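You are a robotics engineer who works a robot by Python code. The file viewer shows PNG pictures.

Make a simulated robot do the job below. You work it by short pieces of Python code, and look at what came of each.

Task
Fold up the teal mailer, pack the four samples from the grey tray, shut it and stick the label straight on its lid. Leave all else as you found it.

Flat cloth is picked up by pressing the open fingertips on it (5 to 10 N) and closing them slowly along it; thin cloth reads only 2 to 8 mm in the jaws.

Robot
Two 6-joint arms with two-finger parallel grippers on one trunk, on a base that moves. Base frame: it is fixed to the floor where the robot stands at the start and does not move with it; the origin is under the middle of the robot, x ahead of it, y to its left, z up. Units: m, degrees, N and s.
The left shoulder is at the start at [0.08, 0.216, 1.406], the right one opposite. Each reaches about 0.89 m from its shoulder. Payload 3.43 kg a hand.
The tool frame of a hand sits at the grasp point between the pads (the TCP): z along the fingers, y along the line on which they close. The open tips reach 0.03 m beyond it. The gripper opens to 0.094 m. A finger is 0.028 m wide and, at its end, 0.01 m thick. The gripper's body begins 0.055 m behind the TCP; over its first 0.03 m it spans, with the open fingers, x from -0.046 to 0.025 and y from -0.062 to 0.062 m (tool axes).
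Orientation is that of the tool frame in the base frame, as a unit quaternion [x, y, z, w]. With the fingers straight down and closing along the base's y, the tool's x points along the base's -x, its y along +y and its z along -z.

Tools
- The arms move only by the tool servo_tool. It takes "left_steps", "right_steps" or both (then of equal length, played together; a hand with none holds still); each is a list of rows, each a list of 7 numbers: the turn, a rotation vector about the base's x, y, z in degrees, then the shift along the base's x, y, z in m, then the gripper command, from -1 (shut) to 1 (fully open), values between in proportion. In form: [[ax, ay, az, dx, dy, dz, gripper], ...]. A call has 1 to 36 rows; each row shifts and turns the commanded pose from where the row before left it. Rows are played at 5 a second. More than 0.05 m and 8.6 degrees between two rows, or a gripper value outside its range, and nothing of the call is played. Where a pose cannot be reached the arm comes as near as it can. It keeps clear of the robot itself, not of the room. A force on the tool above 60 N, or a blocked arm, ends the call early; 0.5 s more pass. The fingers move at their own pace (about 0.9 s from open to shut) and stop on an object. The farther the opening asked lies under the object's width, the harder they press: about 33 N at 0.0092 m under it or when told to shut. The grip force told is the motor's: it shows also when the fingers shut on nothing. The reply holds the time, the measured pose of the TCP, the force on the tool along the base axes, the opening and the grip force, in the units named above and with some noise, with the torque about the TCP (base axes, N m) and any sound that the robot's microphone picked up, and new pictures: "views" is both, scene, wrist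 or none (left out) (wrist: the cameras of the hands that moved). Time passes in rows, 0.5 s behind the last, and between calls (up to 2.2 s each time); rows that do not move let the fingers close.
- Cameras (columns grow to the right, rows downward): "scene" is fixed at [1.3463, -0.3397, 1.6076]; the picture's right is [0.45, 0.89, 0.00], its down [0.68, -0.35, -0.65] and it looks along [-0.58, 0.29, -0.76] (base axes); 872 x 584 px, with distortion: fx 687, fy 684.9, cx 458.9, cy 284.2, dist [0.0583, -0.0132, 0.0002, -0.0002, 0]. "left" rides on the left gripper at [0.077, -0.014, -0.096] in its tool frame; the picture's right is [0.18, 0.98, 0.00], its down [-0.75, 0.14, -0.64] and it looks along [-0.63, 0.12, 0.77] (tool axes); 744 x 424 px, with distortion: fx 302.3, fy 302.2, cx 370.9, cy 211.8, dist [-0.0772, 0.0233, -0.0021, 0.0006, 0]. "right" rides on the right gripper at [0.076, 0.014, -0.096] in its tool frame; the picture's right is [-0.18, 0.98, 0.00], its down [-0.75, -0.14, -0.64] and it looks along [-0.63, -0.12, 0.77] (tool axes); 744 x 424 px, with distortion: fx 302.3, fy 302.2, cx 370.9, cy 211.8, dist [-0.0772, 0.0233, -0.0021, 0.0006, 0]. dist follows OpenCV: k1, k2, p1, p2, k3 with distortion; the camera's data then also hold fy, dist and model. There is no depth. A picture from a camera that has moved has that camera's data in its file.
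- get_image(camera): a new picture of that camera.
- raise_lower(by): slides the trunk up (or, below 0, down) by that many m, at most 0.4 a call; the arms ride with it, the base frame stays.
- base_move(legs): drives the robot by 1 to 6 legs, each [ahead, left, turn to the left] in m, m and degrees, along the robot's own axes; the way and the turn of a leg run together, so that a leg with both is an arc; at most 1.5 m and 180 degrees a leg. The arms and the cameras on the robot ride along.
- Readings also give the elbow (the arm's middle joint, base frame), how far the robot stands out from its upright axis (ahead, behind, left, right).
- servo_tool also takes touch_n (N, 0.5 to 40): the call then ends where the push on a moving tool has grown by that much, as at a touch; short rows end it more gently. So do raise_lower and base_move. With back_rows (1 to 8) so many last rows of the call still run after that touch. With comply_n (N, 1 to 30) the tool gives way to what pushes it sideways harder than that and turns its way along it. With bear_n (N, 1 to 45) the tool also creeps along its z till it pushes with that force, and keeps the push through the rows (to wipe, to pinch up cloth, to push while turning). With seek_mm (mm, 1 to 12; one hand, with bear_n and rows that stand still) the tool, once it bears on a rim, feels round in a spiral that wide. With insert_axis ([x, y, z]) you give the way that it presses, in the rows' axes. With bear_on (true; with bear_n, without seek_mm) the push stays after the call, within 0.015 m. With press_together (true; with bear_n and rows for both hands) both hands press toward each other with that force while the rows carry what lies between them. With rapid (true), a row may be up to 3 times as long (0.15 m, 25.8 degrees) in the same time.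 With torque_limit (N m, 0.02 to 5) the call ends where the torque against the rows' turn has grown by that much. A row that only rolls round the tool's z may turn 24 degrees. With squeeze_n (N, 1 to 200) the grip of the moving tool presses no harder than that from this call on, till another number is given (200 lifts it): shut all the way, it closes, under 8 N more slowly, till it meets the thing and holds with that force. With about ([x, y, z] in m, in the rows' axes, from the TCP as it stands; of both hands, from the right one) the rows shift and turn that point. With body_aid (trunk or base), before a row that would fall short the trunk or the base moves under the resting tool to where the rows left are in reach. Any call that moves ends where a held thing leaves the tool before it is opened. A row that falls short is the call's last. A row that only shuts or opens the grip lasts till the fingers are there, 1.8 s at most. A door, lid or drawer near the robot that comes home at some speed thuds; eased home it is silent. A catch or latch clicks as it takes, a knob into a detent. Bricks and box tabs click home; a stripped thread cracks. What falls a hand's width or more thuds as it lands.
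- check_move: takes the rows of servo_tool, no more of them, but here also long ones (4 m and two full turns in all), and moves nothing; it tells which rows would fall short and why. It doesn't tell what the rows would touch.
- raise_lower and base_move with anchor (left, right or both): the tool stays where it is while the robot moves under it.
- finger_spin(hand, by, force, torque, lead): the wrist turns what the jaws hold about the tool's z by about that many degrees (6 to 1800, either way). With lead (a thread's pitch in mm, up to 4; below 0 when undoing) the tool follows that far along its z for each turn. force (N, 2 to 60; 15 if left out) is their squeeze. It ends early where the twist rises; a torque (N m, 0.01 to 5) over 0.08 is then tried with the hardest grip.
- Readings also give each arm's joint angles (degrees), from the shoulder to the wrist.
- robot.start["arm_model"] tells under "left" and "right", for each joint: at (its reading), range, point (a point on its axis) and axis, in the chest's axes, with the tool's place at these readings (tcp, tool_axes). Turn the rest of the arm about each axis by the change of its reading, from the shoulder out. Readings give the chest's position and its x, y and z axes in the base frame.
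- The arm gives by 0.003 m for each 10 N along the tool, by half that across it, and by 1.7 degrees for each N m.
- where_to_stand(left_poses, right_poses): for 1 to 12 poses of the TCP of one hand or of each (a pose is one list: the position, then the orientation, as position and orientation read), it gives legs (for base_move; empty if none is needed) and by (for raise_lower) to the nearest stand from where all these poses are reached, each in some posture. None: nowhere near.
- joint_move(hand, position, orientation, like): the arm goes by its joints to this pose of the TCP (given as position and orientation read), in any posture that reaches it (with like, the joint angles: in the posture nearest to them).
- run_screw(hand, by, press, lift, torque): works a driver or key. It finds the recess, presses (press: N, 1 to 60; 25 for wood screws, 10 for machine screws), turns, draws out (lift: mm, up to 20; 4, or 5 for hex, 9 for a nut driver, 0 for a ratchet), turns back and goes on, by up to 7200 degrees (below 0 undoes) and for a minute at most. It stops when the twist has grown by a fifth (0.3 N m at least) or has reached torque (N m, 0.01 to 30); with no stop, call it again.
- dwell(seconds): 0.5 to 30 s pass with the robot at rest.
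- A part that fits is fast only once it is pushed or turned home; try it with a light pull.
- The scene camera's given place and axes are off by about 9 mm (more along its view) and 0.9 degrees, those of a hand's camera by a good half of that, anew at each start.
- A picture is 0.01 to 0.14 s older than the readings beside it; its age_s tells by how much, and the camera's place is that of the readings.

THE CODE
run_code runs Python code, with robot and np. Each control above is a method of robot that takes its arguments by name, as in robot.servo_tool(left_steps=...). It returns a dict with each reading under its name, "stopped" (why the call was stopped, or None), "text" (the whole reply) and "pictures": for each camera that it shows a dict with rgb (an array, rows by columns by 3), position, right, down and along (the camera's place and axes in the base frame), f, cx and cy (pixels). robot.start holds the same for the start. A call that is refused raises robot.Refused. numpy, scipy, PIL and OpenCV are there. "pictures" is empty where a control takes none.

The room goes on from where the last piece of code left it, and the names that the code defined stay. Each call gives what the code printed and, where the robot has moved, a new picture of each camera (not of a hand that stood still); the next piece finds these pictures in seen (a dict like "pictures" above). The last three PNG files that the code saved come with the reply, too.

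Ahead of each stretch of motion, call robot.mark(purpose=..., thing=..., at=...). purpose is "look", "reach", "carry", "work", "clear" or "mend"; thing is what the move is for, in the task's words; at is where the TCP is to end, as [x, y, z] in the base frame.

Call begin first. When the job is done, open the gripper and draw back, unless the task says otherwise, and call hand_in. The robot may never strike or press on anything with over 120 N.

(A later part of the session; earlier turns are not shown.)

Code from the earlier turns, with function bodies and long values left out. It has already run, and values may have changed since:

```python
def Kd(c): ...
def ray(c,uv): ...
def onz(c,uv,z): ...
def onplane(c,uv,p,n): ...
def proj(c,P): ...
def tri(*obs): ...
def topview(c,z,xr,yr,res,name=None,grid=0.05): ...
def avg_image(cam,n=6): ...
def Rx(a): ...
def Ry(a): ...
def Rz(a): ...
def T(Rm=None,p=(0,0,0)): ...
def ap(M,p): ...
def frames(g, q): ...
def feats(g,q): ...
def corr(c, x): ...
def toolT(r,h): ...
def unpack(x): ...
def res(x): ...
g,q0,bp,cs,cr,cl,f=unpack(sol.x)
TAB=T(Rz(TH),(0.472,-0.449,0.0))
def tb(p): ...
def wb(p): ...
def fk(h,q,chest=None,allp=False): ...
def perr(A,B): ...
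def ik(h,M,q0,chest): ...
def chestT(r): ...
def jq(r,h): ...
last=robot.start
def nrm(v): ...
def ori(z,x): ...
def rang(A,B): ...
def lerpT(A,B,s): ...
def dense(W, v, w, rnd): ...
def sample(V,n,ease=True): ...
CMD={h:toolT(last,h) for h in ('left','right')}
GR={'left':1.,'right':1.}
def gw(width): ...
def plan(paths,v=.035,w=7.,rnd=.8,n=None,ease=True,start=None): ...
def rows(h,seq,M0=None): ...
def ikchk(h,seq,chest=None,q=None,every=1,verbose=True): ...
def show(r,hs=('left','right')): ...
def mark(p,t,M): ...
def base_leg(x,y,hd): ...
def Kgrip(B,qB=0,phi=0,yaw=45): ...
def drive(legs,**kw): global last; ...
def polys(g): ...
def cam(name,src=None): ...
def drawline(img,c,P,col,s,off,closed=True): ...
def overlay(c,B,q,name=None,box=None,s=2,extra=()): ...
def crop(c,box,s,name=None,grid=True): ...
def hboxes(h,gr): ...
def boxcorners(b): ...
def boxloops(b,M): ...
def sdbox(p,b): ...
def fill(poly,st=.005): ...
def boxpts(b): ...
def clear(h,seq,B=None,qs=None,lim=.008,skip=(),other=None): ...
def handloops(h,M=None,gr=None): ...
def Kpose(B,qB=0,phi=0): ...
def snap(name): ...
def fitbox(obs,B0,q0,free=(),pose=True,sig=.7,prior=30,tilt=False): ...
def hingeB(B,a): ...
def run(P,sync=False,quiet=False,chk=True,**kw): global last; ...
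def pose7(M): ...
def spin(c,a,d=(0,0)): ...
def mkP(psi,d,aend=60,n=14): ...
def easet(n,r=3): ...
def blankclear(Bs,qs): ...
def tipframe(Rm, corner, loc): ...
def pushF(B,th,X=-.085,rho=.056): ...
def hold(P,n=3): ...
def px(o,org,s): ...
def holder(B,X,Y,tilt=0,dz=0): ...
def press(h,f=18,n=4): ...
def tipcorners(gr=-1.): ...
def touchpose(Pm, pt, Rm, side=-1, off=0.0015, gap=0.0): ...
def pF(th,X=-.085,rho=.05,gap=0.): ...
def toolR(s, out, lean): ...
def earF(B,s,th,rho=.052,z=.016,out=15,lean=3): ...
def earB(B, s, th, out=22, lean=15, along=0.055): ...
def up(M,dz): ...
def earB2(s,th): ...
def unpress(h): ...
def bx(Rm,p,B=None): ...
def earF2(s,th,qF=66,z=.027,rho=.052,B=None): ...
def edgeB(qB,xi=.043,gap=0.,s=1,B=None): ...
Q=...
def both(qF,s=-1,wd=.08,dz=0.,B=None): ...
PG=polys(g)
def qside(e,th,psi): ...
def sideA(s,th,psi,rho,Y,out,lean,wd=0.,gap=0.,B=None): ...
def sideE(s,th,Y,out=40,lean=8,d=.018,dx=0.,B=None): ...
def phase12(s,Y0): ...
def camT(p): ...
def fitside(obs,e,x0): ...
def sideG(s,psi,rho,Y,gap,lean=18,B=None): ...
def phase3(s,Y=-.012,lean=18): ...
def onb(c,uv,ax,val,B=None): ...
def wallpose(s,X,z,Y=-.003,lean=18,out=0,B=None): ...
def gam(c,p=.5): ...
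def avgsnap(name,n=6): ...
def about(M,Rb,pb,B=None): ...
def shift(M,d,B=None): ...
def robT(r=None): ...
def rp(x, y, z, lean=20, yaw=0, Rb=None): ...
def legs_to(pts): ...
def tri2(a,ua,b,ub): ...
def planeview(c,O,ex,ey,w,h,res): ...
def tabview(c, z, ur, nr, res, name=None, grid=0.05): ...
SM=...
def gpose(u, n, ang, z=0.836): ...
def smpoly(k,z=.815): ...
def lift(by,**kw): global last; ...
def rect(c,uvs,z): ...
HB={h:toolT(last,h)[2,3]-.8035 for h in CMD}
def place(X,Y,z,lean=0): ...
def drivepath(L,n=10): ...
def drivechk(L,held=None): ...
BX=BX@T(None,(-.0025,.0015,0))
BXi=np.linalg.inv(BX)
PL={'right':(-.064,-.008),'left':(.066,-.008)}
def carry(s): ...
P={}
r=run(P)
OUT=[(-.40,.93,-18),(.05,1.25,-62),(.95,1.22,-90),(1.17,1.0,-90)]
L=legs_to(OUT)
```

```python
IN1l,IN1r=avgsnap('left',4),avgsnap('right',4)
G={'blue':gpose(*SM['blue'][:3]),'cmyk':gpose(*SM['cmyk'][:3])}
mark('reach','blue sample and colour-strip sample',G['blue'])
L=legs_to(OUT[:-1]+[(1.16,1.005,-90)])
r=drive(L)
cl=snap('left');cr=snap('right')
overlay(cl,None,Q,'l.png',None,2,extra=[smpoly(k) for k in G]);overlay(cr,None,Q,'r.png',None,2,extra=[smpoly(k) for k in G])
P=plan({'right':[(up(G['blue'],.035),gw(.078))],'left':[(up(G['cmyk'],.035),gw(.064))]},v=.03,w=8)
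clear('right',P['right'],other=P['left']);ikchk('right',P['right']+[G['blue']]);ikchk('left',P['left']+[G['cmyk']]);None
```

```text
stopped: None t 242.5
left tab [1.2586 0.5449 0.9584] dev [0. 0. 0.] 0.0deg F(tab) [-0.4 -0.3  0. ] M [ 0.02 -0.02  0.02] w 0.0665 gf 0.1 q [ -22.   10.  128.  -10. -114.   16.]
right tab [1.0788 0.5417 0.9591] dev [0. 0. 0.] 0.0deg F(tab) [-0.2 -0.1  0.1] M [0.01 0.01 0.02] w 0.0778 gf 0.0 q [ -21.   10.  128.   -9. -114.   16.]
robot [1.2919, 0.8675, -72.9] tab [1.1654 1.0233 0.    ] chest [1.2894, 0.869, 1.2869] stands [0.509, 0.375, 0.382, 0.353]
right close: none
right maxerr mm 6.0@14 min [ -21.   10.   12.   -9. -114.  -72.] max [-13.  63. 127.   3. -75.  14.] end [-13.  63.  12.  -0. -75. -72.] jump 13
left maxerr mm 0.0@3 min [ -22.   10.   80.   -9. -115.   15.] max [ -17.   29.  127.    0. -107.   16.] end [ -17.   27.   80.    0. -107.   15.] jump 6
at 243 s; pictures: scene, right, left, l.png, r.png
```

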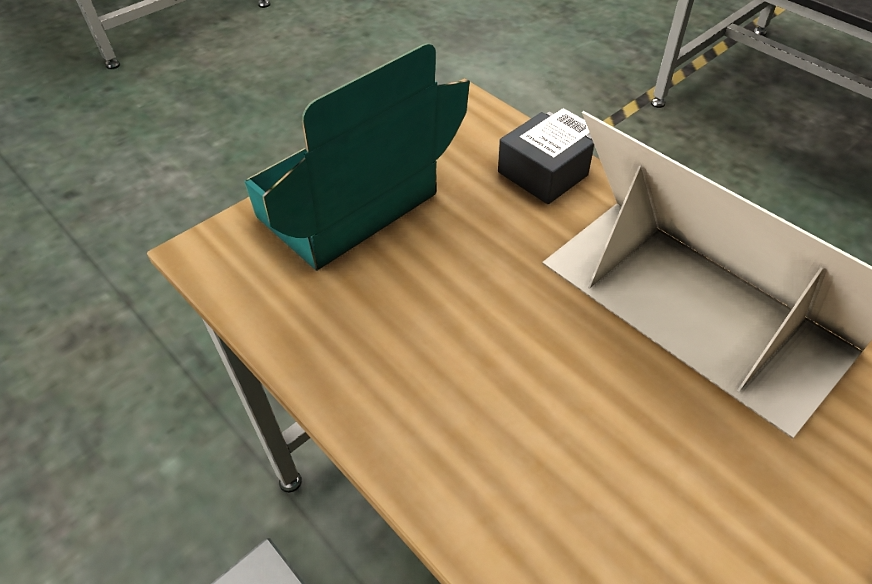

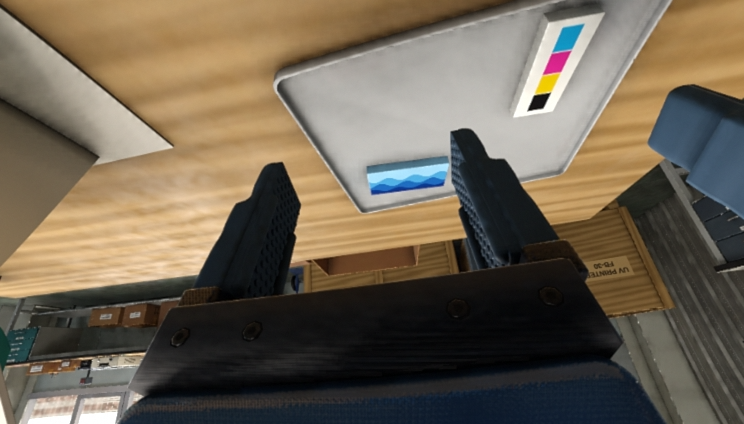

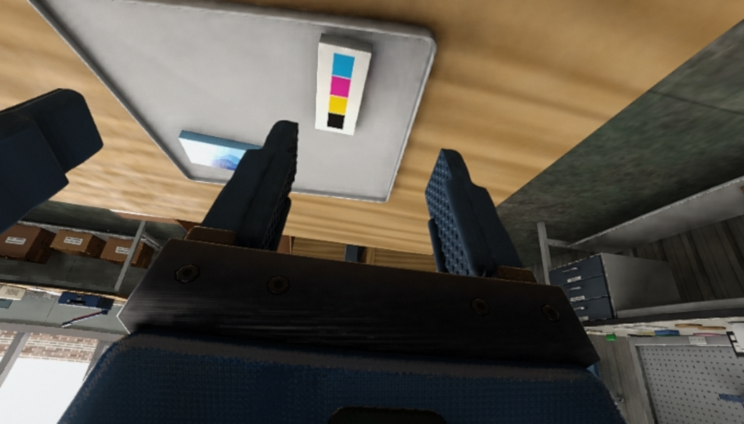

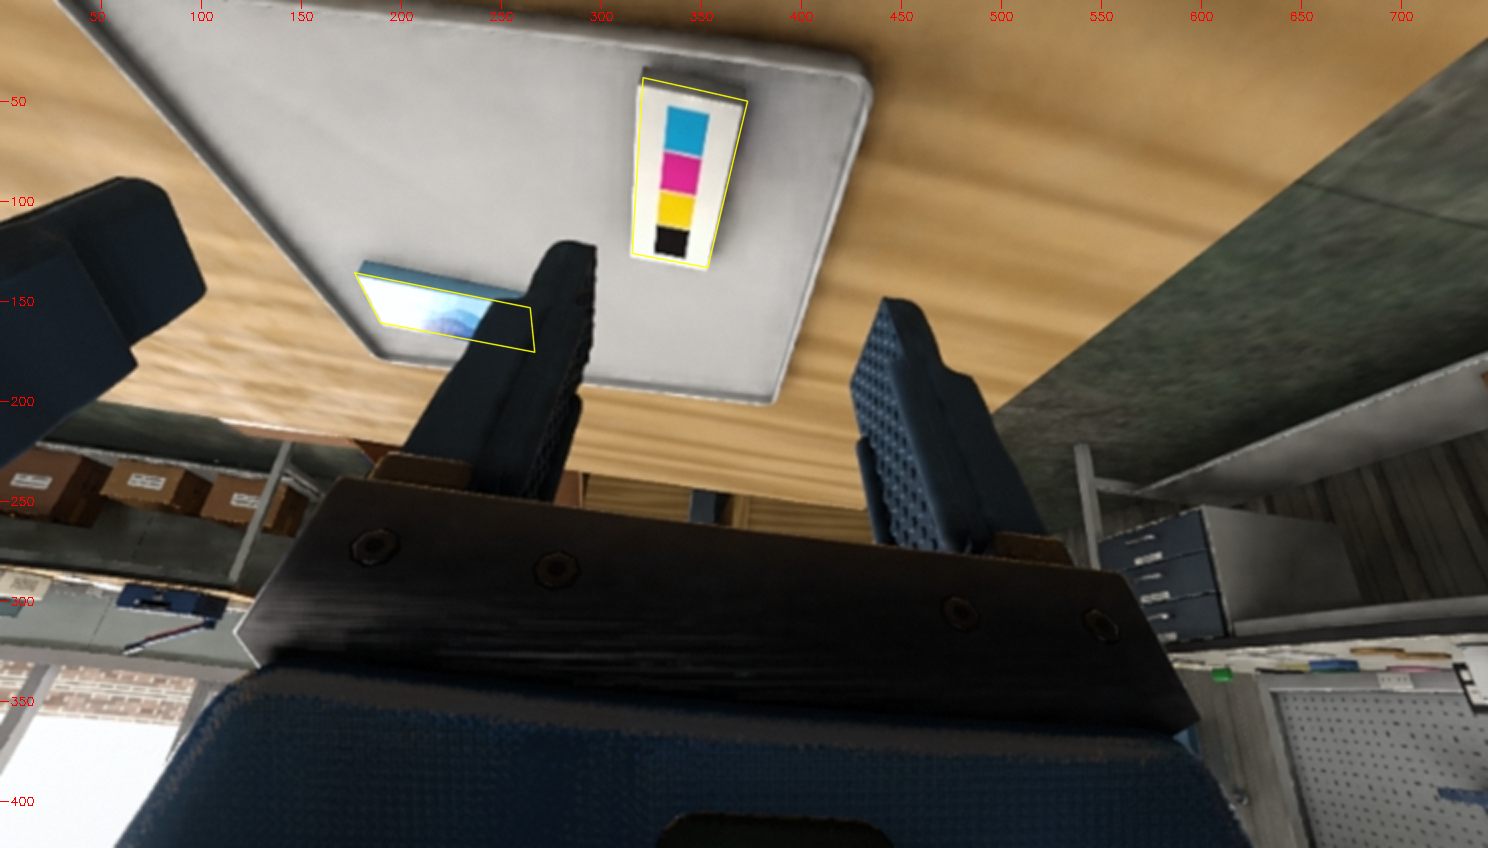

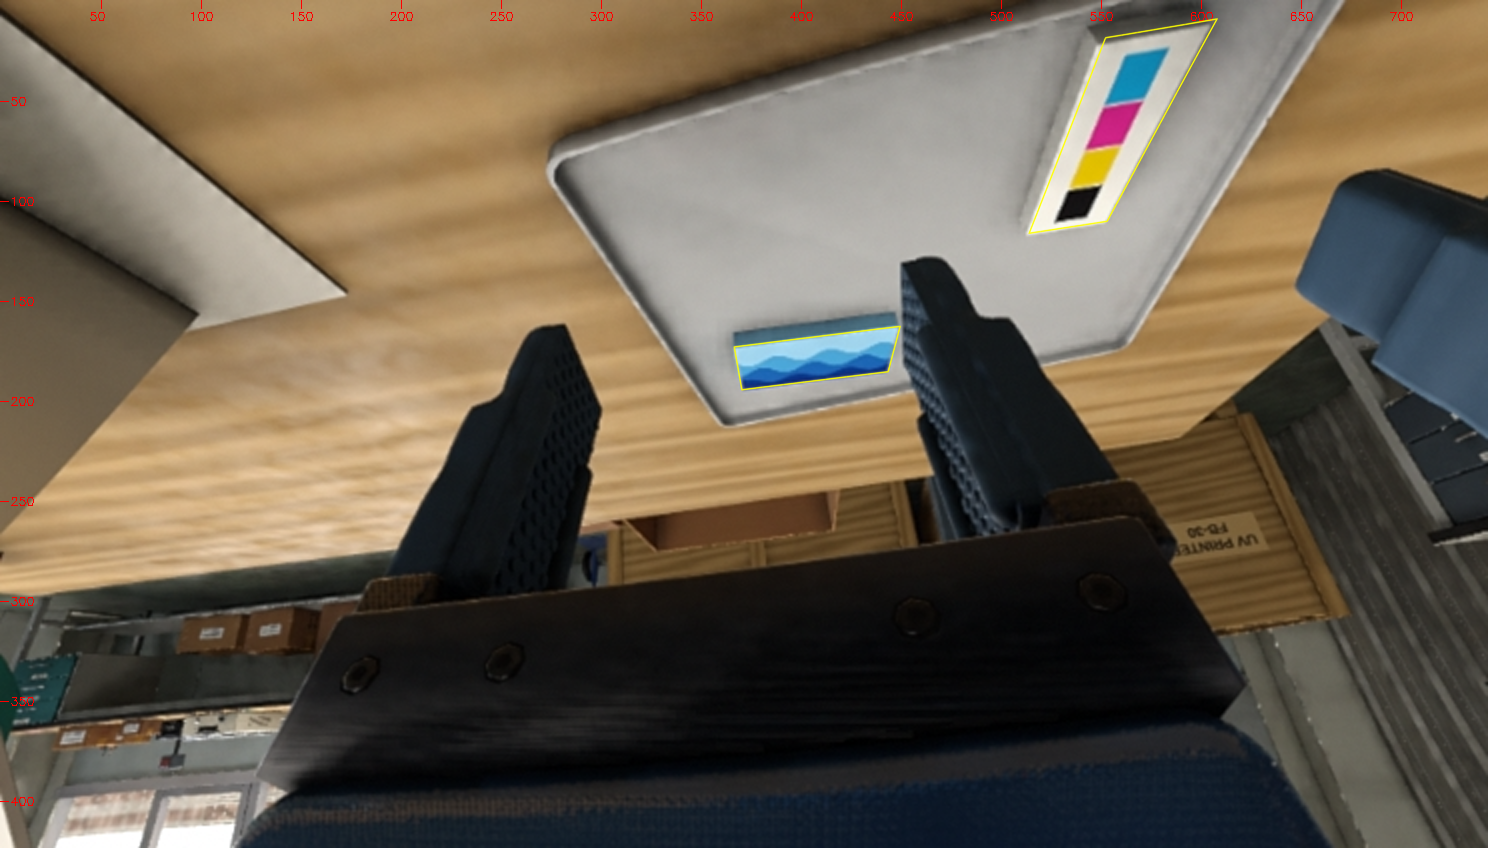

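```python
r=drive(legs_to([(1.16,.992,-89.7)]))
SM.update(cmyk=(1.2358,.453,-.6,.039,.100),blue=(1.1055,.315,85.9,.054,.100))
G={'blue':gpose(*SM['blue'][:3]),'cmyk':gpose(*SM['cmyk'][:3])}
P=plan({'right':[(up(G['blue'],.033),gw(.078))],'left':[(up(G['cmyk'],.033),gw(.064))]},v=.03,w=8)
clear('right',P['right'],other=P['left']);ikchk('right',P['right']+[G['blue']]);ikchk('left',P['left']+[G['cmyk']])
r=run(P)
cl=snap('left');cr=snap('right')
overlay(cl,None,Q,'l.png',None,2,extra=[smpoly(k) for k in G]);overlay(cr,None,Q,'r.png',None,2,extra=[smpoly(k) for k in G])
```

```text
stopped: None t 244.0
left tab [1.2533 0.5095 0.9567] dev [0. 0. 0.] 0.0deg F(tab) [1.  0.1 0.6] M [ 0.04 -0.   -0.03] w 0.0665 gf 0.0 q [ -22.   10.  128.  -10. -114.   16.]
right tab [1.0745 0.5062 0.9568] dev [0. 0. 0.] 0.0deg F(tab) [-0.3  0.2 -0.7] M [ 0.02  0.   -0.01] w 0.0778 gf 0.1 q [ -21.   10.  128.   -9. -114.   16.]
robot [1.2968, 0.8358, -72.5] tab [1.1609 0.9916 0.    ] chest [1.2946, 0.8348, 1.2851] stands [0.511, 0.396, 0.381, 0.356]
right close: none
right maxerr mm 0.0@1 min [ -21.   11.   42.   -9. -114.  -71.] max [-14.  49. 126.   2. -91.  14.] end [-15.  49.  42.  -0. -91. -71.] jump 9
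left maxerr mm 4.4@9 min [ -22.   10.   88.   -9. -115.   16.] max [ -17.   24.  127.   -0. -111.   16.] end [ -17.   22.   88.   -0. -111.   16.] jump 4
NOT RUN: left hand would fall short: row 8 (row 8: joint 5 at its end (1 is at the shoulder); short by 0.007 m and 3.0 degrees; the last pose is in reach with the trunk moved by 0.05 m; with body_aid the robot looks for a place from which the rows are in reach)
Traceback (most recent call last):
  File "code111", line 6, in <module>
    r=run(P)
  File "code22", line 9, in run
    if 'every row is in reach' not in c or 'short' in c: print('NOT RUN:',c);raise RuntimeError('check failed')
                                                                             ^^^^^^^^^^^^^^^^^^^^^^^^^^^^^^^^^^
RuntimeError: check failed
at 244 s; pictures: scene, right, left
```

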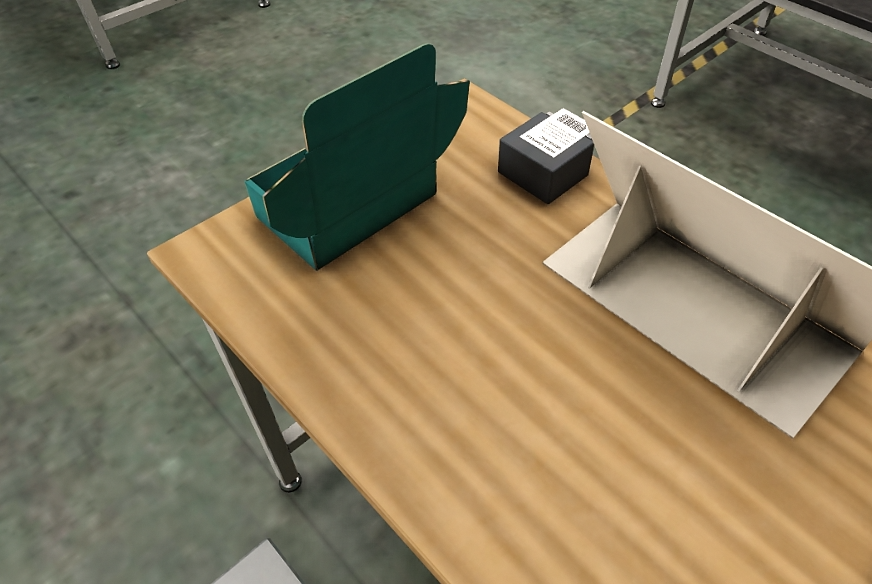

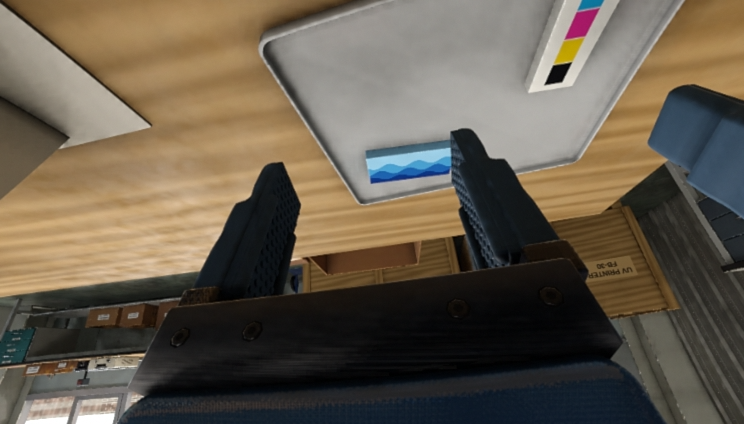

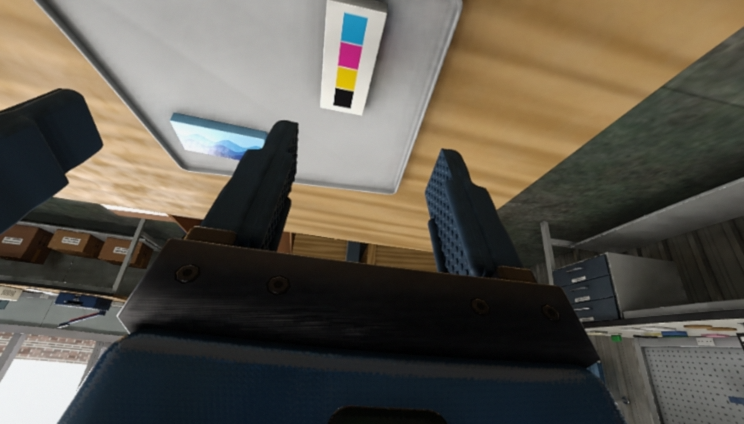

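```python
def leaned(M,deg): return M@T(Ry(-deg))
print((np.linalg.inv(robT())@leaned(G['cmyk'],7))[:3,2])
P=plan({'right':[(up(G['blue'],.033),gw(.078))],'left':[(up(leaned(G['cmyk'],7),.033),gw(.064))]},v=.03,w=8)
ikchk('left',P['left']+[G['cmyk']])
r=run(P)
cl=snap('left');cr=snap('right')
overlay(cl,None,Q,'l.png',None,2,extra=[smpoly(k) for k in G]);overlay(cr,None,Q,'r.png',None,2,extra=[smpoly(k) for k in G])
```

```text
[ 0.1218 -0.0028 -0.9925]
left maxerr mm 0.0@10 min [ -22.   10.   88.   -9. -114.   16.] max [ -17.   22.  127.   -0. -111.   16.] end [ -17.   22.   88.   -0. -111.   16.] jump 9
stopped: None t 247.3
left tab [1.236  0.455  0.8687] dev [ 0.2  2.  -0.3] 0.3deg F(tab) [-0.4  0.4  0. ] M [ 0.03 -0.04  0.01] w 0.0648 gf 0.1 q [ -19.   20.   98.   -2. -111.   16.]
right tab [1.1066 0.3158 0.8712] dev [1.1 0.8 2.2] 0.0deg F(tab) [0.2 0.2 1. ] M [ 0.    0.01 -0.01] w 0.0778 gf 0.2 q [-14.  49.  48.   0. -97. -71.]
  | left joints allow a turn about the tool's z of: [180.0, -150.0]
  | right joints allow a turn about the tool's z of: [240.0, -100.0]
at 247 s; pictures: scene, right, left, l.png, r.png
```

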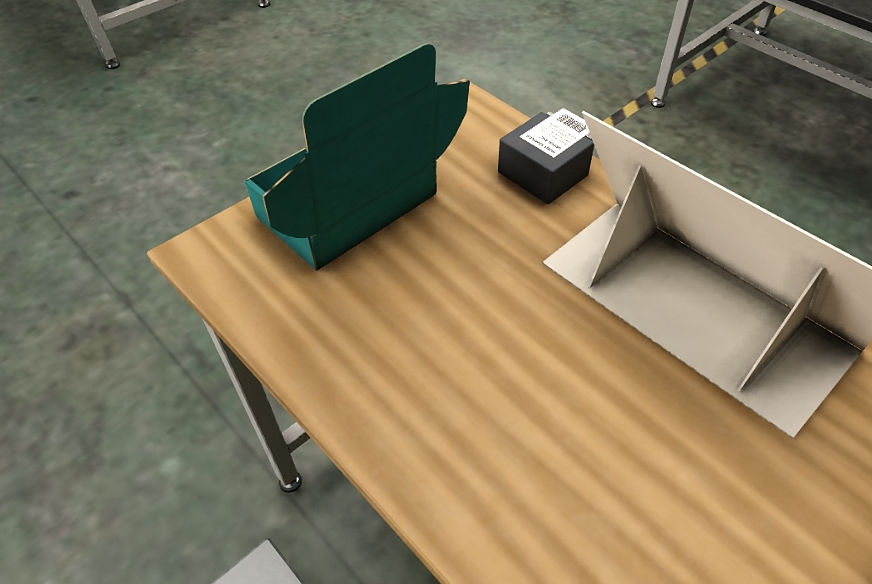

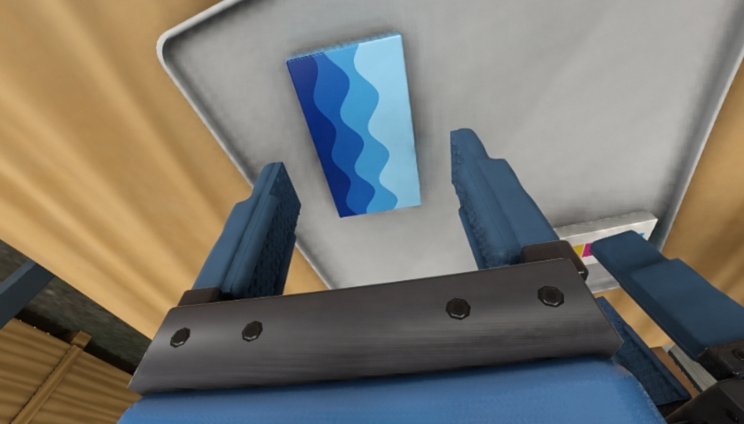

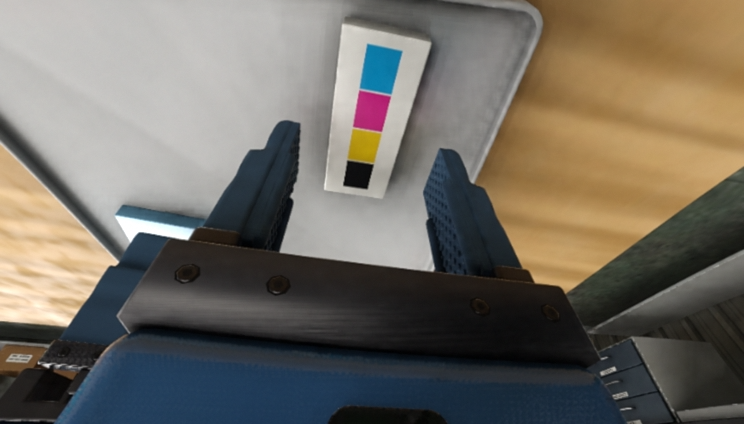

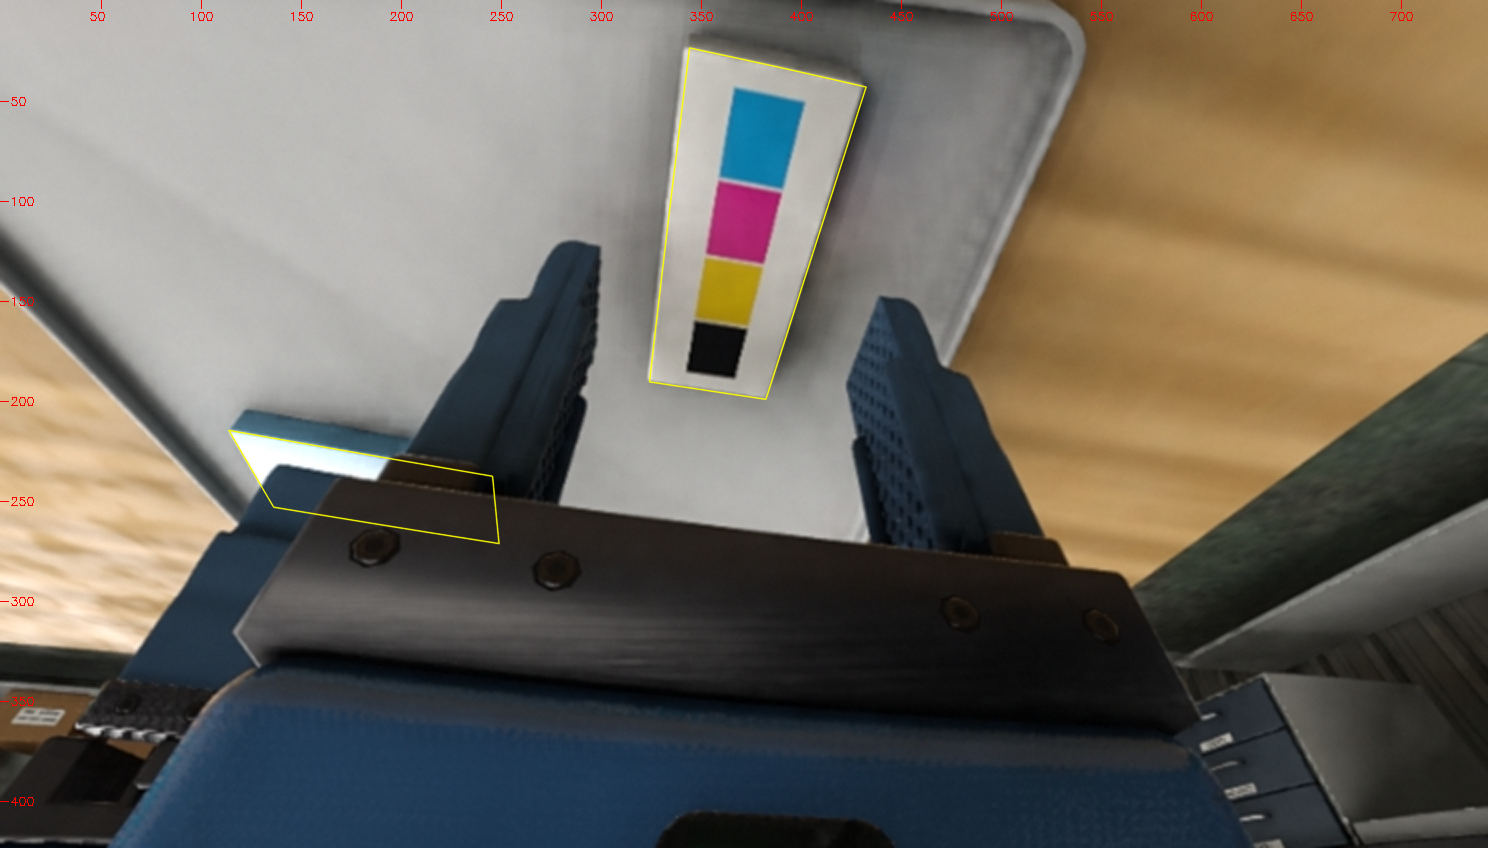

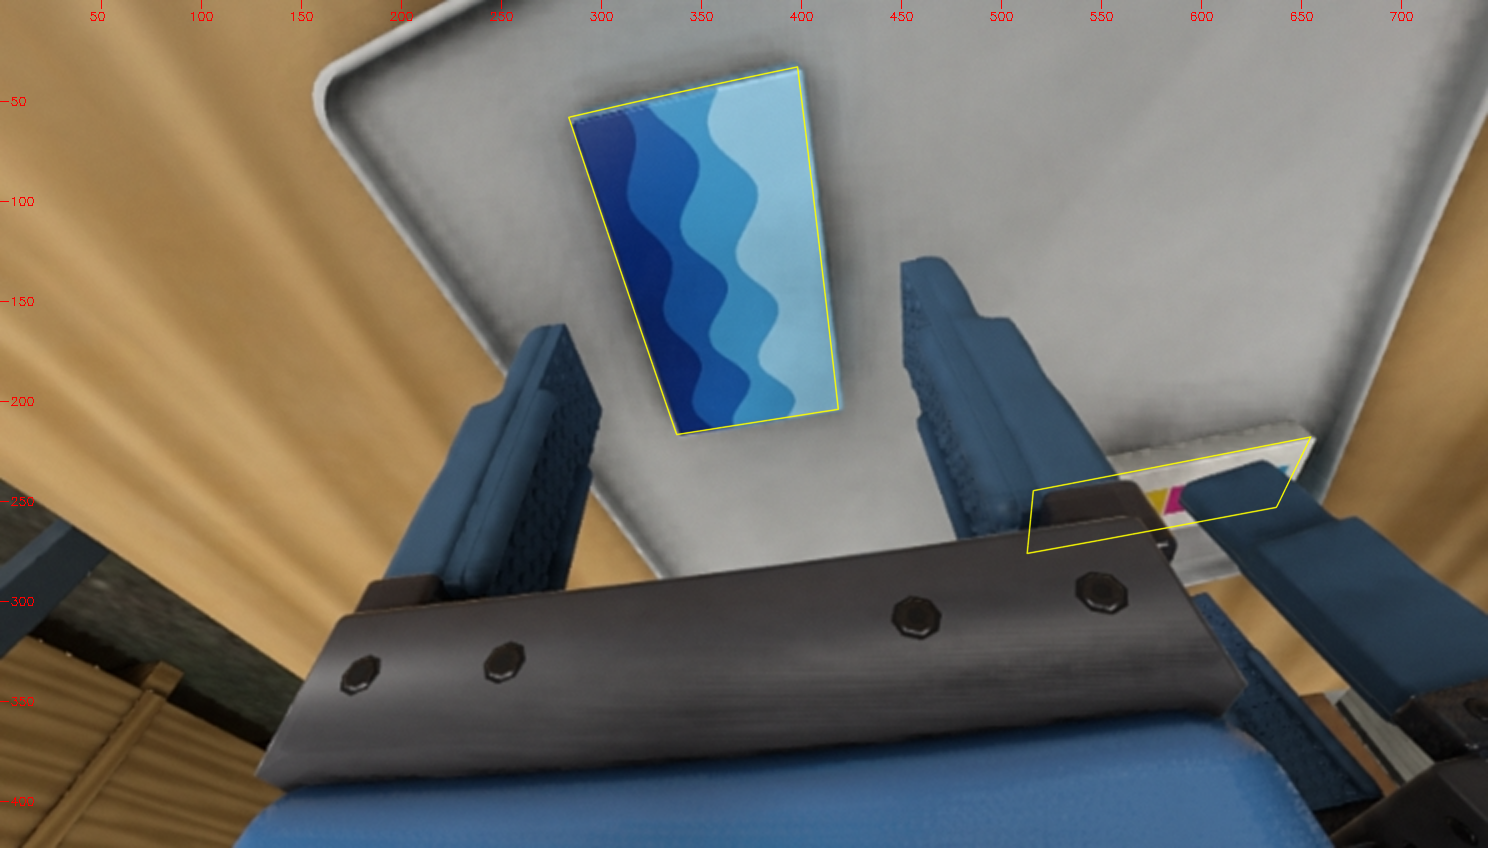

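```python
for h in CMD: CMD[h]=lerpT(CMD[h],toolT(last,h),.5)
GL=T(None,TAB[:3,1]*.003)@up(leaned(G['cmyk'],7),.001)
GB=T(None,TAB[:3,:3]@[.001,.0005,0])@G['blue']
P=plan({'right':[GB],'left':[GL]},n=5)
for h in P: P[h]+=[(P[h][-1][0],-1.)]*4
r=run(P,squeeze_n=15)
assert .05<r['right_gripper_width']<.058 and .035<r['left_gripper_width']<.044
GRIPPED={h:toolT(r,h) for h in CMD};HB={h:GRIPPED[h][2,3]-.8035 for h in CMD};print(HB)
def carry(s): return rp(.485,s*.085,.958,25)
P=plan({'right':[up(GB,.045),carry(-1)],'left':[up(leaned(GL,5),.045),carry(1)]},v=.028,w=7)
clear('right',P['right'],other=P['left']);ikchk('right',P['right']);ikchk('left',P['left'])
mark('carry','blue sample and colour-strip sample',place(-.064,-.008,.045))
r=run(P)
L=legs_to([(.95,1.22,-90),(.05,1.25,-62),(-.40,.93,-18),(-.405,.31,0)]);drivechk(L,True)
```

```text
stopped: None t 250.9
left tab [1.2358 0.4581 0.8356] dev [ 0.   2.1 -1.4] 0.2deg F(tab) [0.6 0.  1.3] M [ 0.03 -0.02 -0.01] w 0.0391 gf 15.9 q [ -19.   18.   94.   -2. -106.   17.]
right tab [1.1061 0.3154 0.8375] dev [-0.4 -0.1  1.5] 0.5deg F(tab) [ 0.1 -0.6  0.3] M [-0.01  0.   -0.04] w 0.0543 gf 16.1 q [-14.  50.  41.   0. -90. -71.]
  | left_mean force: [0.79, 0.1, 0.86]
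  | right_mean force: [-0.31, 0.0, -0.34]
  | left joints allow a turn about the tool's z of: [180.0, -150.0]
  | right joints allow a turn about the tool's z of: [240.0, -100.0]
{'left': np.float64(0.03210000000000002), 'right': np.float64(0.03400000000000003)}
right close: none
right maxerr mm 0.0@11 min [ -22.   11.   42.  -10. -113.  -71.] max [-14.  49. 126.   2. -91.  16.] end [ -22.   11.  126.  -10. -113.   16.] jump 9
left maxerr mm 0.0@9 min [ -22.   11.   94.  -10. -113.   16.] max [ -19.   18.  127.   -2. -106.   17.] end [ -22.   11.  127.  -10. -113.   16.] jump 2
stopped: None t 254.8
left tab [1.2532 0.5085 0.956 ] dev [ 1.1  0.6 -2. ] 0.2deg F(tab) [ 0.2 -0.7 -0.2] M [0.01 0.02 0.  ] w 0.0391 gf 15.7 q [ -22.   10.  127.  -10. -114.   16.]
right tab [1.0822 0.5066 0.9581] dev [0.2 0.8 0.1] 0.1deg F(tab) [-0.9 -0.6 -0.3] M [-0.03 -0.02 -0.04] w 0.0543 gf 16.2 q [ -22.   10.  127.  -10. -113.   16.]
  | left joints allow a turn about the tool's z of: [180.0, -150.0]
  | right joints allow a turn about the tool's z of: [150.0, -180.0]
left {'box': np.float64(0.026), 'card': np.float64(0.157), 'disp': np.float64(0.134)}
right {'box': np.float64(0.028), 'card': np.float64(0.065), 'disp': np.float64(0.085)}
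axis to table 0.325 end [-0.4052  0.3099  0.    ]
at 255 s; pictures: scene, right, left
```

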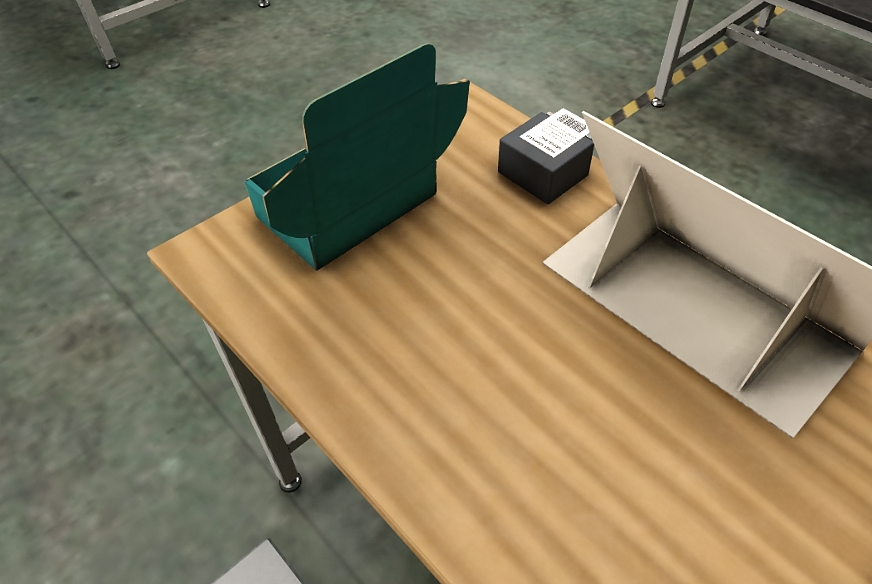

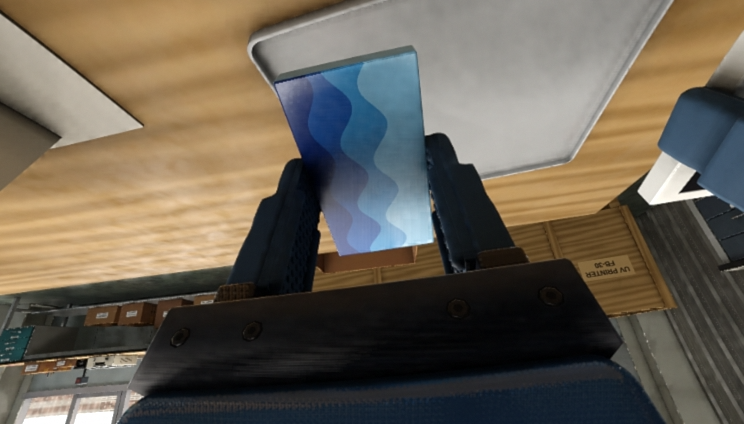

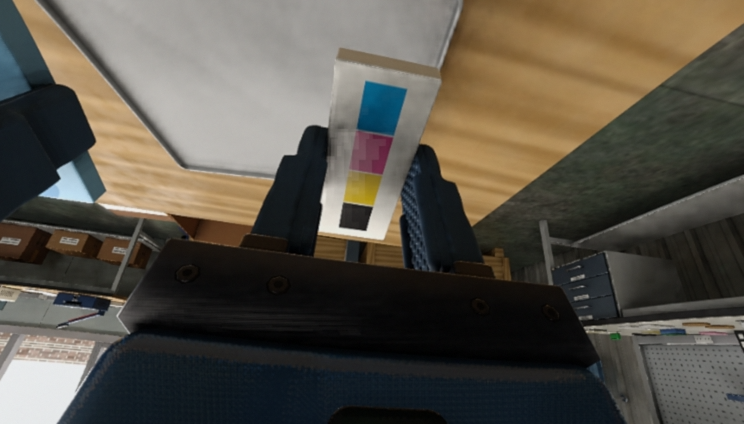

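```python
print(np.round(PG['Wf'],4))
print(np.round(PG['K'],4))
for h in ('left',): 
    m=robot.start['arm_model'][h];print({k:(v if k!='joints' else [j['range'] for j in v]) for k,v in m.items()} if isinstance(m,dict) else m)
```

```text
[[ 0.     -0.003   0.    ]
 [ 0.012  -0.005   0.    ]
 [ 0.024  -0.0105  0.    ]
 [ 0.035  -0.019   0.    ]
 [ 0.046  -0.031   0.    ]
 [ 0.057  -0.048   0.    ]
 [ 0.0682 -0.071   0.    ]
 [ 0.0682 -0.1292  0.    ]
 [ 0.     -0.1543  0.    ]]
[[-0.109   0.      0.    ]
 [ 0.109   0.      0.    ]
 [ 0.109  -0.0535  0.    ]
 [ 0.1076 -0.0604  0.    ]
 [ 0.1037 -0.0662  0.    ]
 [ 0.0979 -0.0701  0.    ]
 [ 0.091  -0.0715  0.    ]
 [-0.091  -0.0715  0.    ]
 [-0.0979 -0.0701  0.    ]
 [-0.1037 -0.0662  0.    ]
 [-0.1076 -0.0604  0.    ]
 [-0.109  -0.0535  0.    ]]
{'at': [-7.04, 9.75, 0.0, 105.26, 0.0, -115.01, 7.04], 'range': [[-107.0, 107.0], [-66.0, 124.0], [0.0, 0.0], [2.0, 147.0], [-164.0, 164.0], [-115.0, 115.0], [-172.0, 172.0]], 'point': [[0.0797, 0.2157, 0.1021], [0.0797, 0.2157, 0.0002], [0.098, 0.2134, -0.1069], [0.1769, 0.2037, -0.3507], [0.2838, 0.1905, -0.3413], [0.478, 0.1665, -0.2499], [0.478, 0.1665, -0.3199]], 'axis': [[-0.0002, 0.0, 1.0], [-0.1226, -0.9925, 0.0], [0.0, 0.0, 0.0], [-0.1226, -0.9925, 0.0], [-0.8993, 0.1111, -0.4229], [-0.1226, -0.9925, 0.0], [-0.0002, 0.0, 1.0]], 'slides': [False, False, False, False, False, False, False], 'tcp': [0.4781, 0.1665, -0.4549], 'tool_axes': [[-1.0, 0.0001, -0.0002], [0.0001, 1.0, 0.0], [0.0002, 0.0, -1.0]]}
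at 255 s; pictures: none, as the robot has not moved
```

```python
def qlid(phi,wing,K,Bang=None):
    Bang=Q['B'] if Bang is None else Bang
    return dict(Q,B=Bang,L=180-Bang-phi,Wn=wing,Wf=wing,K=K)
def wingpose(s,q,al,deep=.021,B=None):
    B=BX if B is None else B;e='f' if s>0 else 'n';a=np.radians(al)
    z=np.array([-s*np.sin(a),np.cos(a),0]);x=np.array([s*np.cos(a),np.sin(a),0])
    c=np.array([s*.0682,-.1292,-.0013]) if al>33 else np.array([s*.049,-.1363,-.0013])
    return B@frames(g,q)['W'+e]@tipframe(ori(z,x),c+z*deep,(0,0,.03))
def strad(q,lean,rho,X=-.02,gapB=0.,B=None,flip=1,wdmax=.088):
    # finger A's tip on the tuck's outer face at rho; the other finger's tip on the lid's outer face
    B=BX if B is None else B;F=frames(g,q);t=np.radians(lean)
    z=np.array([0,-np.sin(t),-np.cos(t)]);f=np.array([0,np.cos(t),-np.sin(t)])
    nK=-F['K'][:3,2];pA=ap(F['K'],(X,-rho,-.0027))
    if f@nK<0: pA=pA-f*.01
    nL=-F['L'][:3,2];pL=ap(F['L'],(X,0,-.0027))
    wd=wdmax
    if f@nL<0 and (pA-pL)@nL<gapB: wd=min(wdmax,(gapB-(pA-pL)@nL)/(-f@nL))
    return (B@T(ori(z,(-flip,0,0)),pA-f*wd/2-z*.03),gw(wd))
def chest_at(u,n,z,hd=0): return TAB@T(Rz(hd),(u,n,z))
ch0=chestT(last);print(np.linalg.inv(robT())@ch0)
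for al in (45,):
  for u,zc in ((-.40,1.286),(-.40,1.38),(-.44,1.286),(-.44,1.38),(-.44,1.45)):
    ch=chest_at(u,.30,zc);print('---',al,u,zc)
    qs_=[qlid(94,w,0) for w in (0,15,30,45,60,75,92)]+[qlid(p,92,0) for p in (80,70,60,50,45)]
    ikchk('left',[wingpose(1,q,al) for q in qs_],chest=ch,q=np.array([20,30,60,40,-90,-60.]))
    ikchk('right',[wingpose(-1,q,25) for q in qs_],chest=ch,q=np.array([20,30,60,40,-90,-60.]))
    S=[strad(qlid(48,90,k),l,.052) for k,l in ((0,20),(30,20),(60,20),(90,20),(120,22))]+[strad(qlid(p,90,130),l,.04) for p,l in ((40,28),(30,36),(18,44))]
    ikchk('right',S,chest=ch,q=np.array([-20,10,110,0,-100,-70.]))
```

```text
[[ 1.      0.0005  0.0002 -0.0021]
 [-0.0005  1.      0.     -0.0005]
 [-0.0002  0.      1.      1.2856]
 [ 0.      0.      0.      1.    ]]
--- 45 -0.4 1.286
left maxerr mm 17.5@0 min [ -31.  -22.   75.  -84. -115.  -74.] max [ 12.  41. 133.  52. -33.  84.] end [-31. -22. 116. -84. -33.  84.] jump 26
right maxerr mm 45.8@0 min [ -25.  -18.   79.  -33. -115.  -76.] max [  5.  43. 134.  33. -49.  34.] end [-25. -18. 130. -33. -49.  34.] jump 19
right maxerr mm 61.1@0 min [ -37.   -1.  119.  -24. -115.  -72.] max [-28.  26. 130. -12. -87. -60.] end [-37.  -1. 125. -24. -87. -60.] jump 14
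--- 45 -0.4 1.38
left maxerr mm 0.0@4 min [ -31.  -20.   65. -108. -110.  -85.] max [ 12.  39. 121.  47. -32. 113.] end [ -31.  -19.   97. -108.  -35.  113.] jump 36
right maxerr mm 0.0@0 min [ -25.  -20.   72.  -45. -115.  -83.] max [  4.  40. 122.  27. -35.  50.] end [-25. -20. 114. -45. -35.  50.] jump 18
right maxerr mm 16.4@0 min [ -37.   -6.  111.  -26. -115.  -70.] max [-27.  21. 122. -10. -71. -53.] end [-37.  -6. 113. -26. -71. -53.] jump 13
--- 45 -0.44 1.286
left maxerr mm 0.0@4 min [ -27.  -16.   61.  -80. -114.  -79.] max [ 11.  50. 127.  49. -29.  80.] end [-27. -16. 112. -80. -29.  80.] jump 25
right maxerr mm 20.9@0 min [ -21.  -12.   62.  -28. -115.  -81.] max [  4.  53. 128.  29. -48.  29.] end [-21. -12. 125. -28. -48.  29.] jump 19
right maxerr mm 49.2@0 min [ -33.    4.  111.  -22. -115.  -73.] max [-25.  32. 122. -10. -85. -63.] end [-33.   4. 119. -22. -85. -63.] jump 14
--- 45 -0.44 1.38
left maxerr mm 0.0@10 min [ -27.  -14.   48. -110. -104.  -90.] max [ 11.  47. 115.  45. -28. 114.] end [ -27.  -14.   92. -110.  -30.  114.] jump 39
right maxerr mm 0.0@6 min [ -21.  -14.   57.  -40. -109.  -86.] max [  4.  47. 116.  26. -33.  44.] end [-21. -14. 109. -40. -33.  44.] jump 18
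right maxerr mm 5.3@0 min [ -33.   -1.  103.  -24. -115.  -71.] max [-25.  27. 115.  -9. -69. -56.] end [-33.  -1. 107. -24. -69. -56.] jump 13
--- 45 -0.44 1.45
left maxerr mm 0.0@11 min [ -27.  -11.   28. -128.  -93. -102.] max [ 11.  51. 105.  44. -27. 135.] end [ -27.   -9.   74. -128.  -37.  135.] jump 43
right maxerr mm 0.0@9 min [-21. -12.  46. -56. -99. -91.] max [  4.  47. 106.  25. -25.  63.] end [-21. -12.  95. -56. -25.  63.] jump 20
right maxerr mm 0.0@2 min [ -33.   -1.   95.  -26. -106.  -69.] max [-25.  22. 108.  -8. -58. -51.] end [-33.  -1.  95. -26. -58. -51.] jump 13
at 255 s; pictures: none, as the robot has not moved
```

```python
L=legs_to([(.95,1.22,-90),(.05,1.25,-62),(-.42,.93,-18),(-.45,.305,0)]);drivechk(L,True)
r=drive(L)
cl=avgsnap('left',4);cr=avgsnap('right',4);cs=avgsnap('scene',4)
def inbox(X,Y,w,l,z): return ap(BX,[(X+sx*w/2,Y+sy*l/2,z) for sx,sy in((1,1),(1,-1),(-1,-1),(-1,1),(1,1))])
ex=[inbox(-.0656,-.0085,.057,.109,.012),inbox(.0644,-.0071,.054,.054,.012)]
overlay(cl,BX,Q,'l.png',None,2,extra=ex);overlay(cr,BX,Q,'r.png',None,2,extra=ex)
```

```text
left {'box': np.float64(0.045), 'card': np.float64(0.157), 'disp': np.float64(0.134)}
right {'box': np.float64(0.046), 'card': np.float64(0.065), 'disp': np.float64(0.085)}
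axis to table 0.325 end [-0.4502  0.3049  0.    ]
stopped: None t 269.3
left tab [0.0528 0.4021 0.9593] dev [0. 0. 0.] 0.0deg F(tab) [ 0.2  0.1 -0.6] M [0. 0. 0.] w 0.0391 gf 15.7 q [ -22.   10.  127.  -10. -114.   16.]
right tab [0.0506 0.2325 0.9581] dev [0. 0. 0.] 0.0deg F(tab) [ 0.2 -0.3 -1. ] M [-0.03  0.02  0.  ] w 0.0543 gf 15.5 q [ -22.   10.  127.  -10. -114.   16.]
robot [-0.0352, -0.2684, 15.9] tab [-0.4334  0.3195  0.    ] chest [-0.0372, -0.264, 1.2854] stands [0.512, 0.379, 0.35, 0.357]
at 269 s; pictures: scene, right, left, l.png, r.png
```

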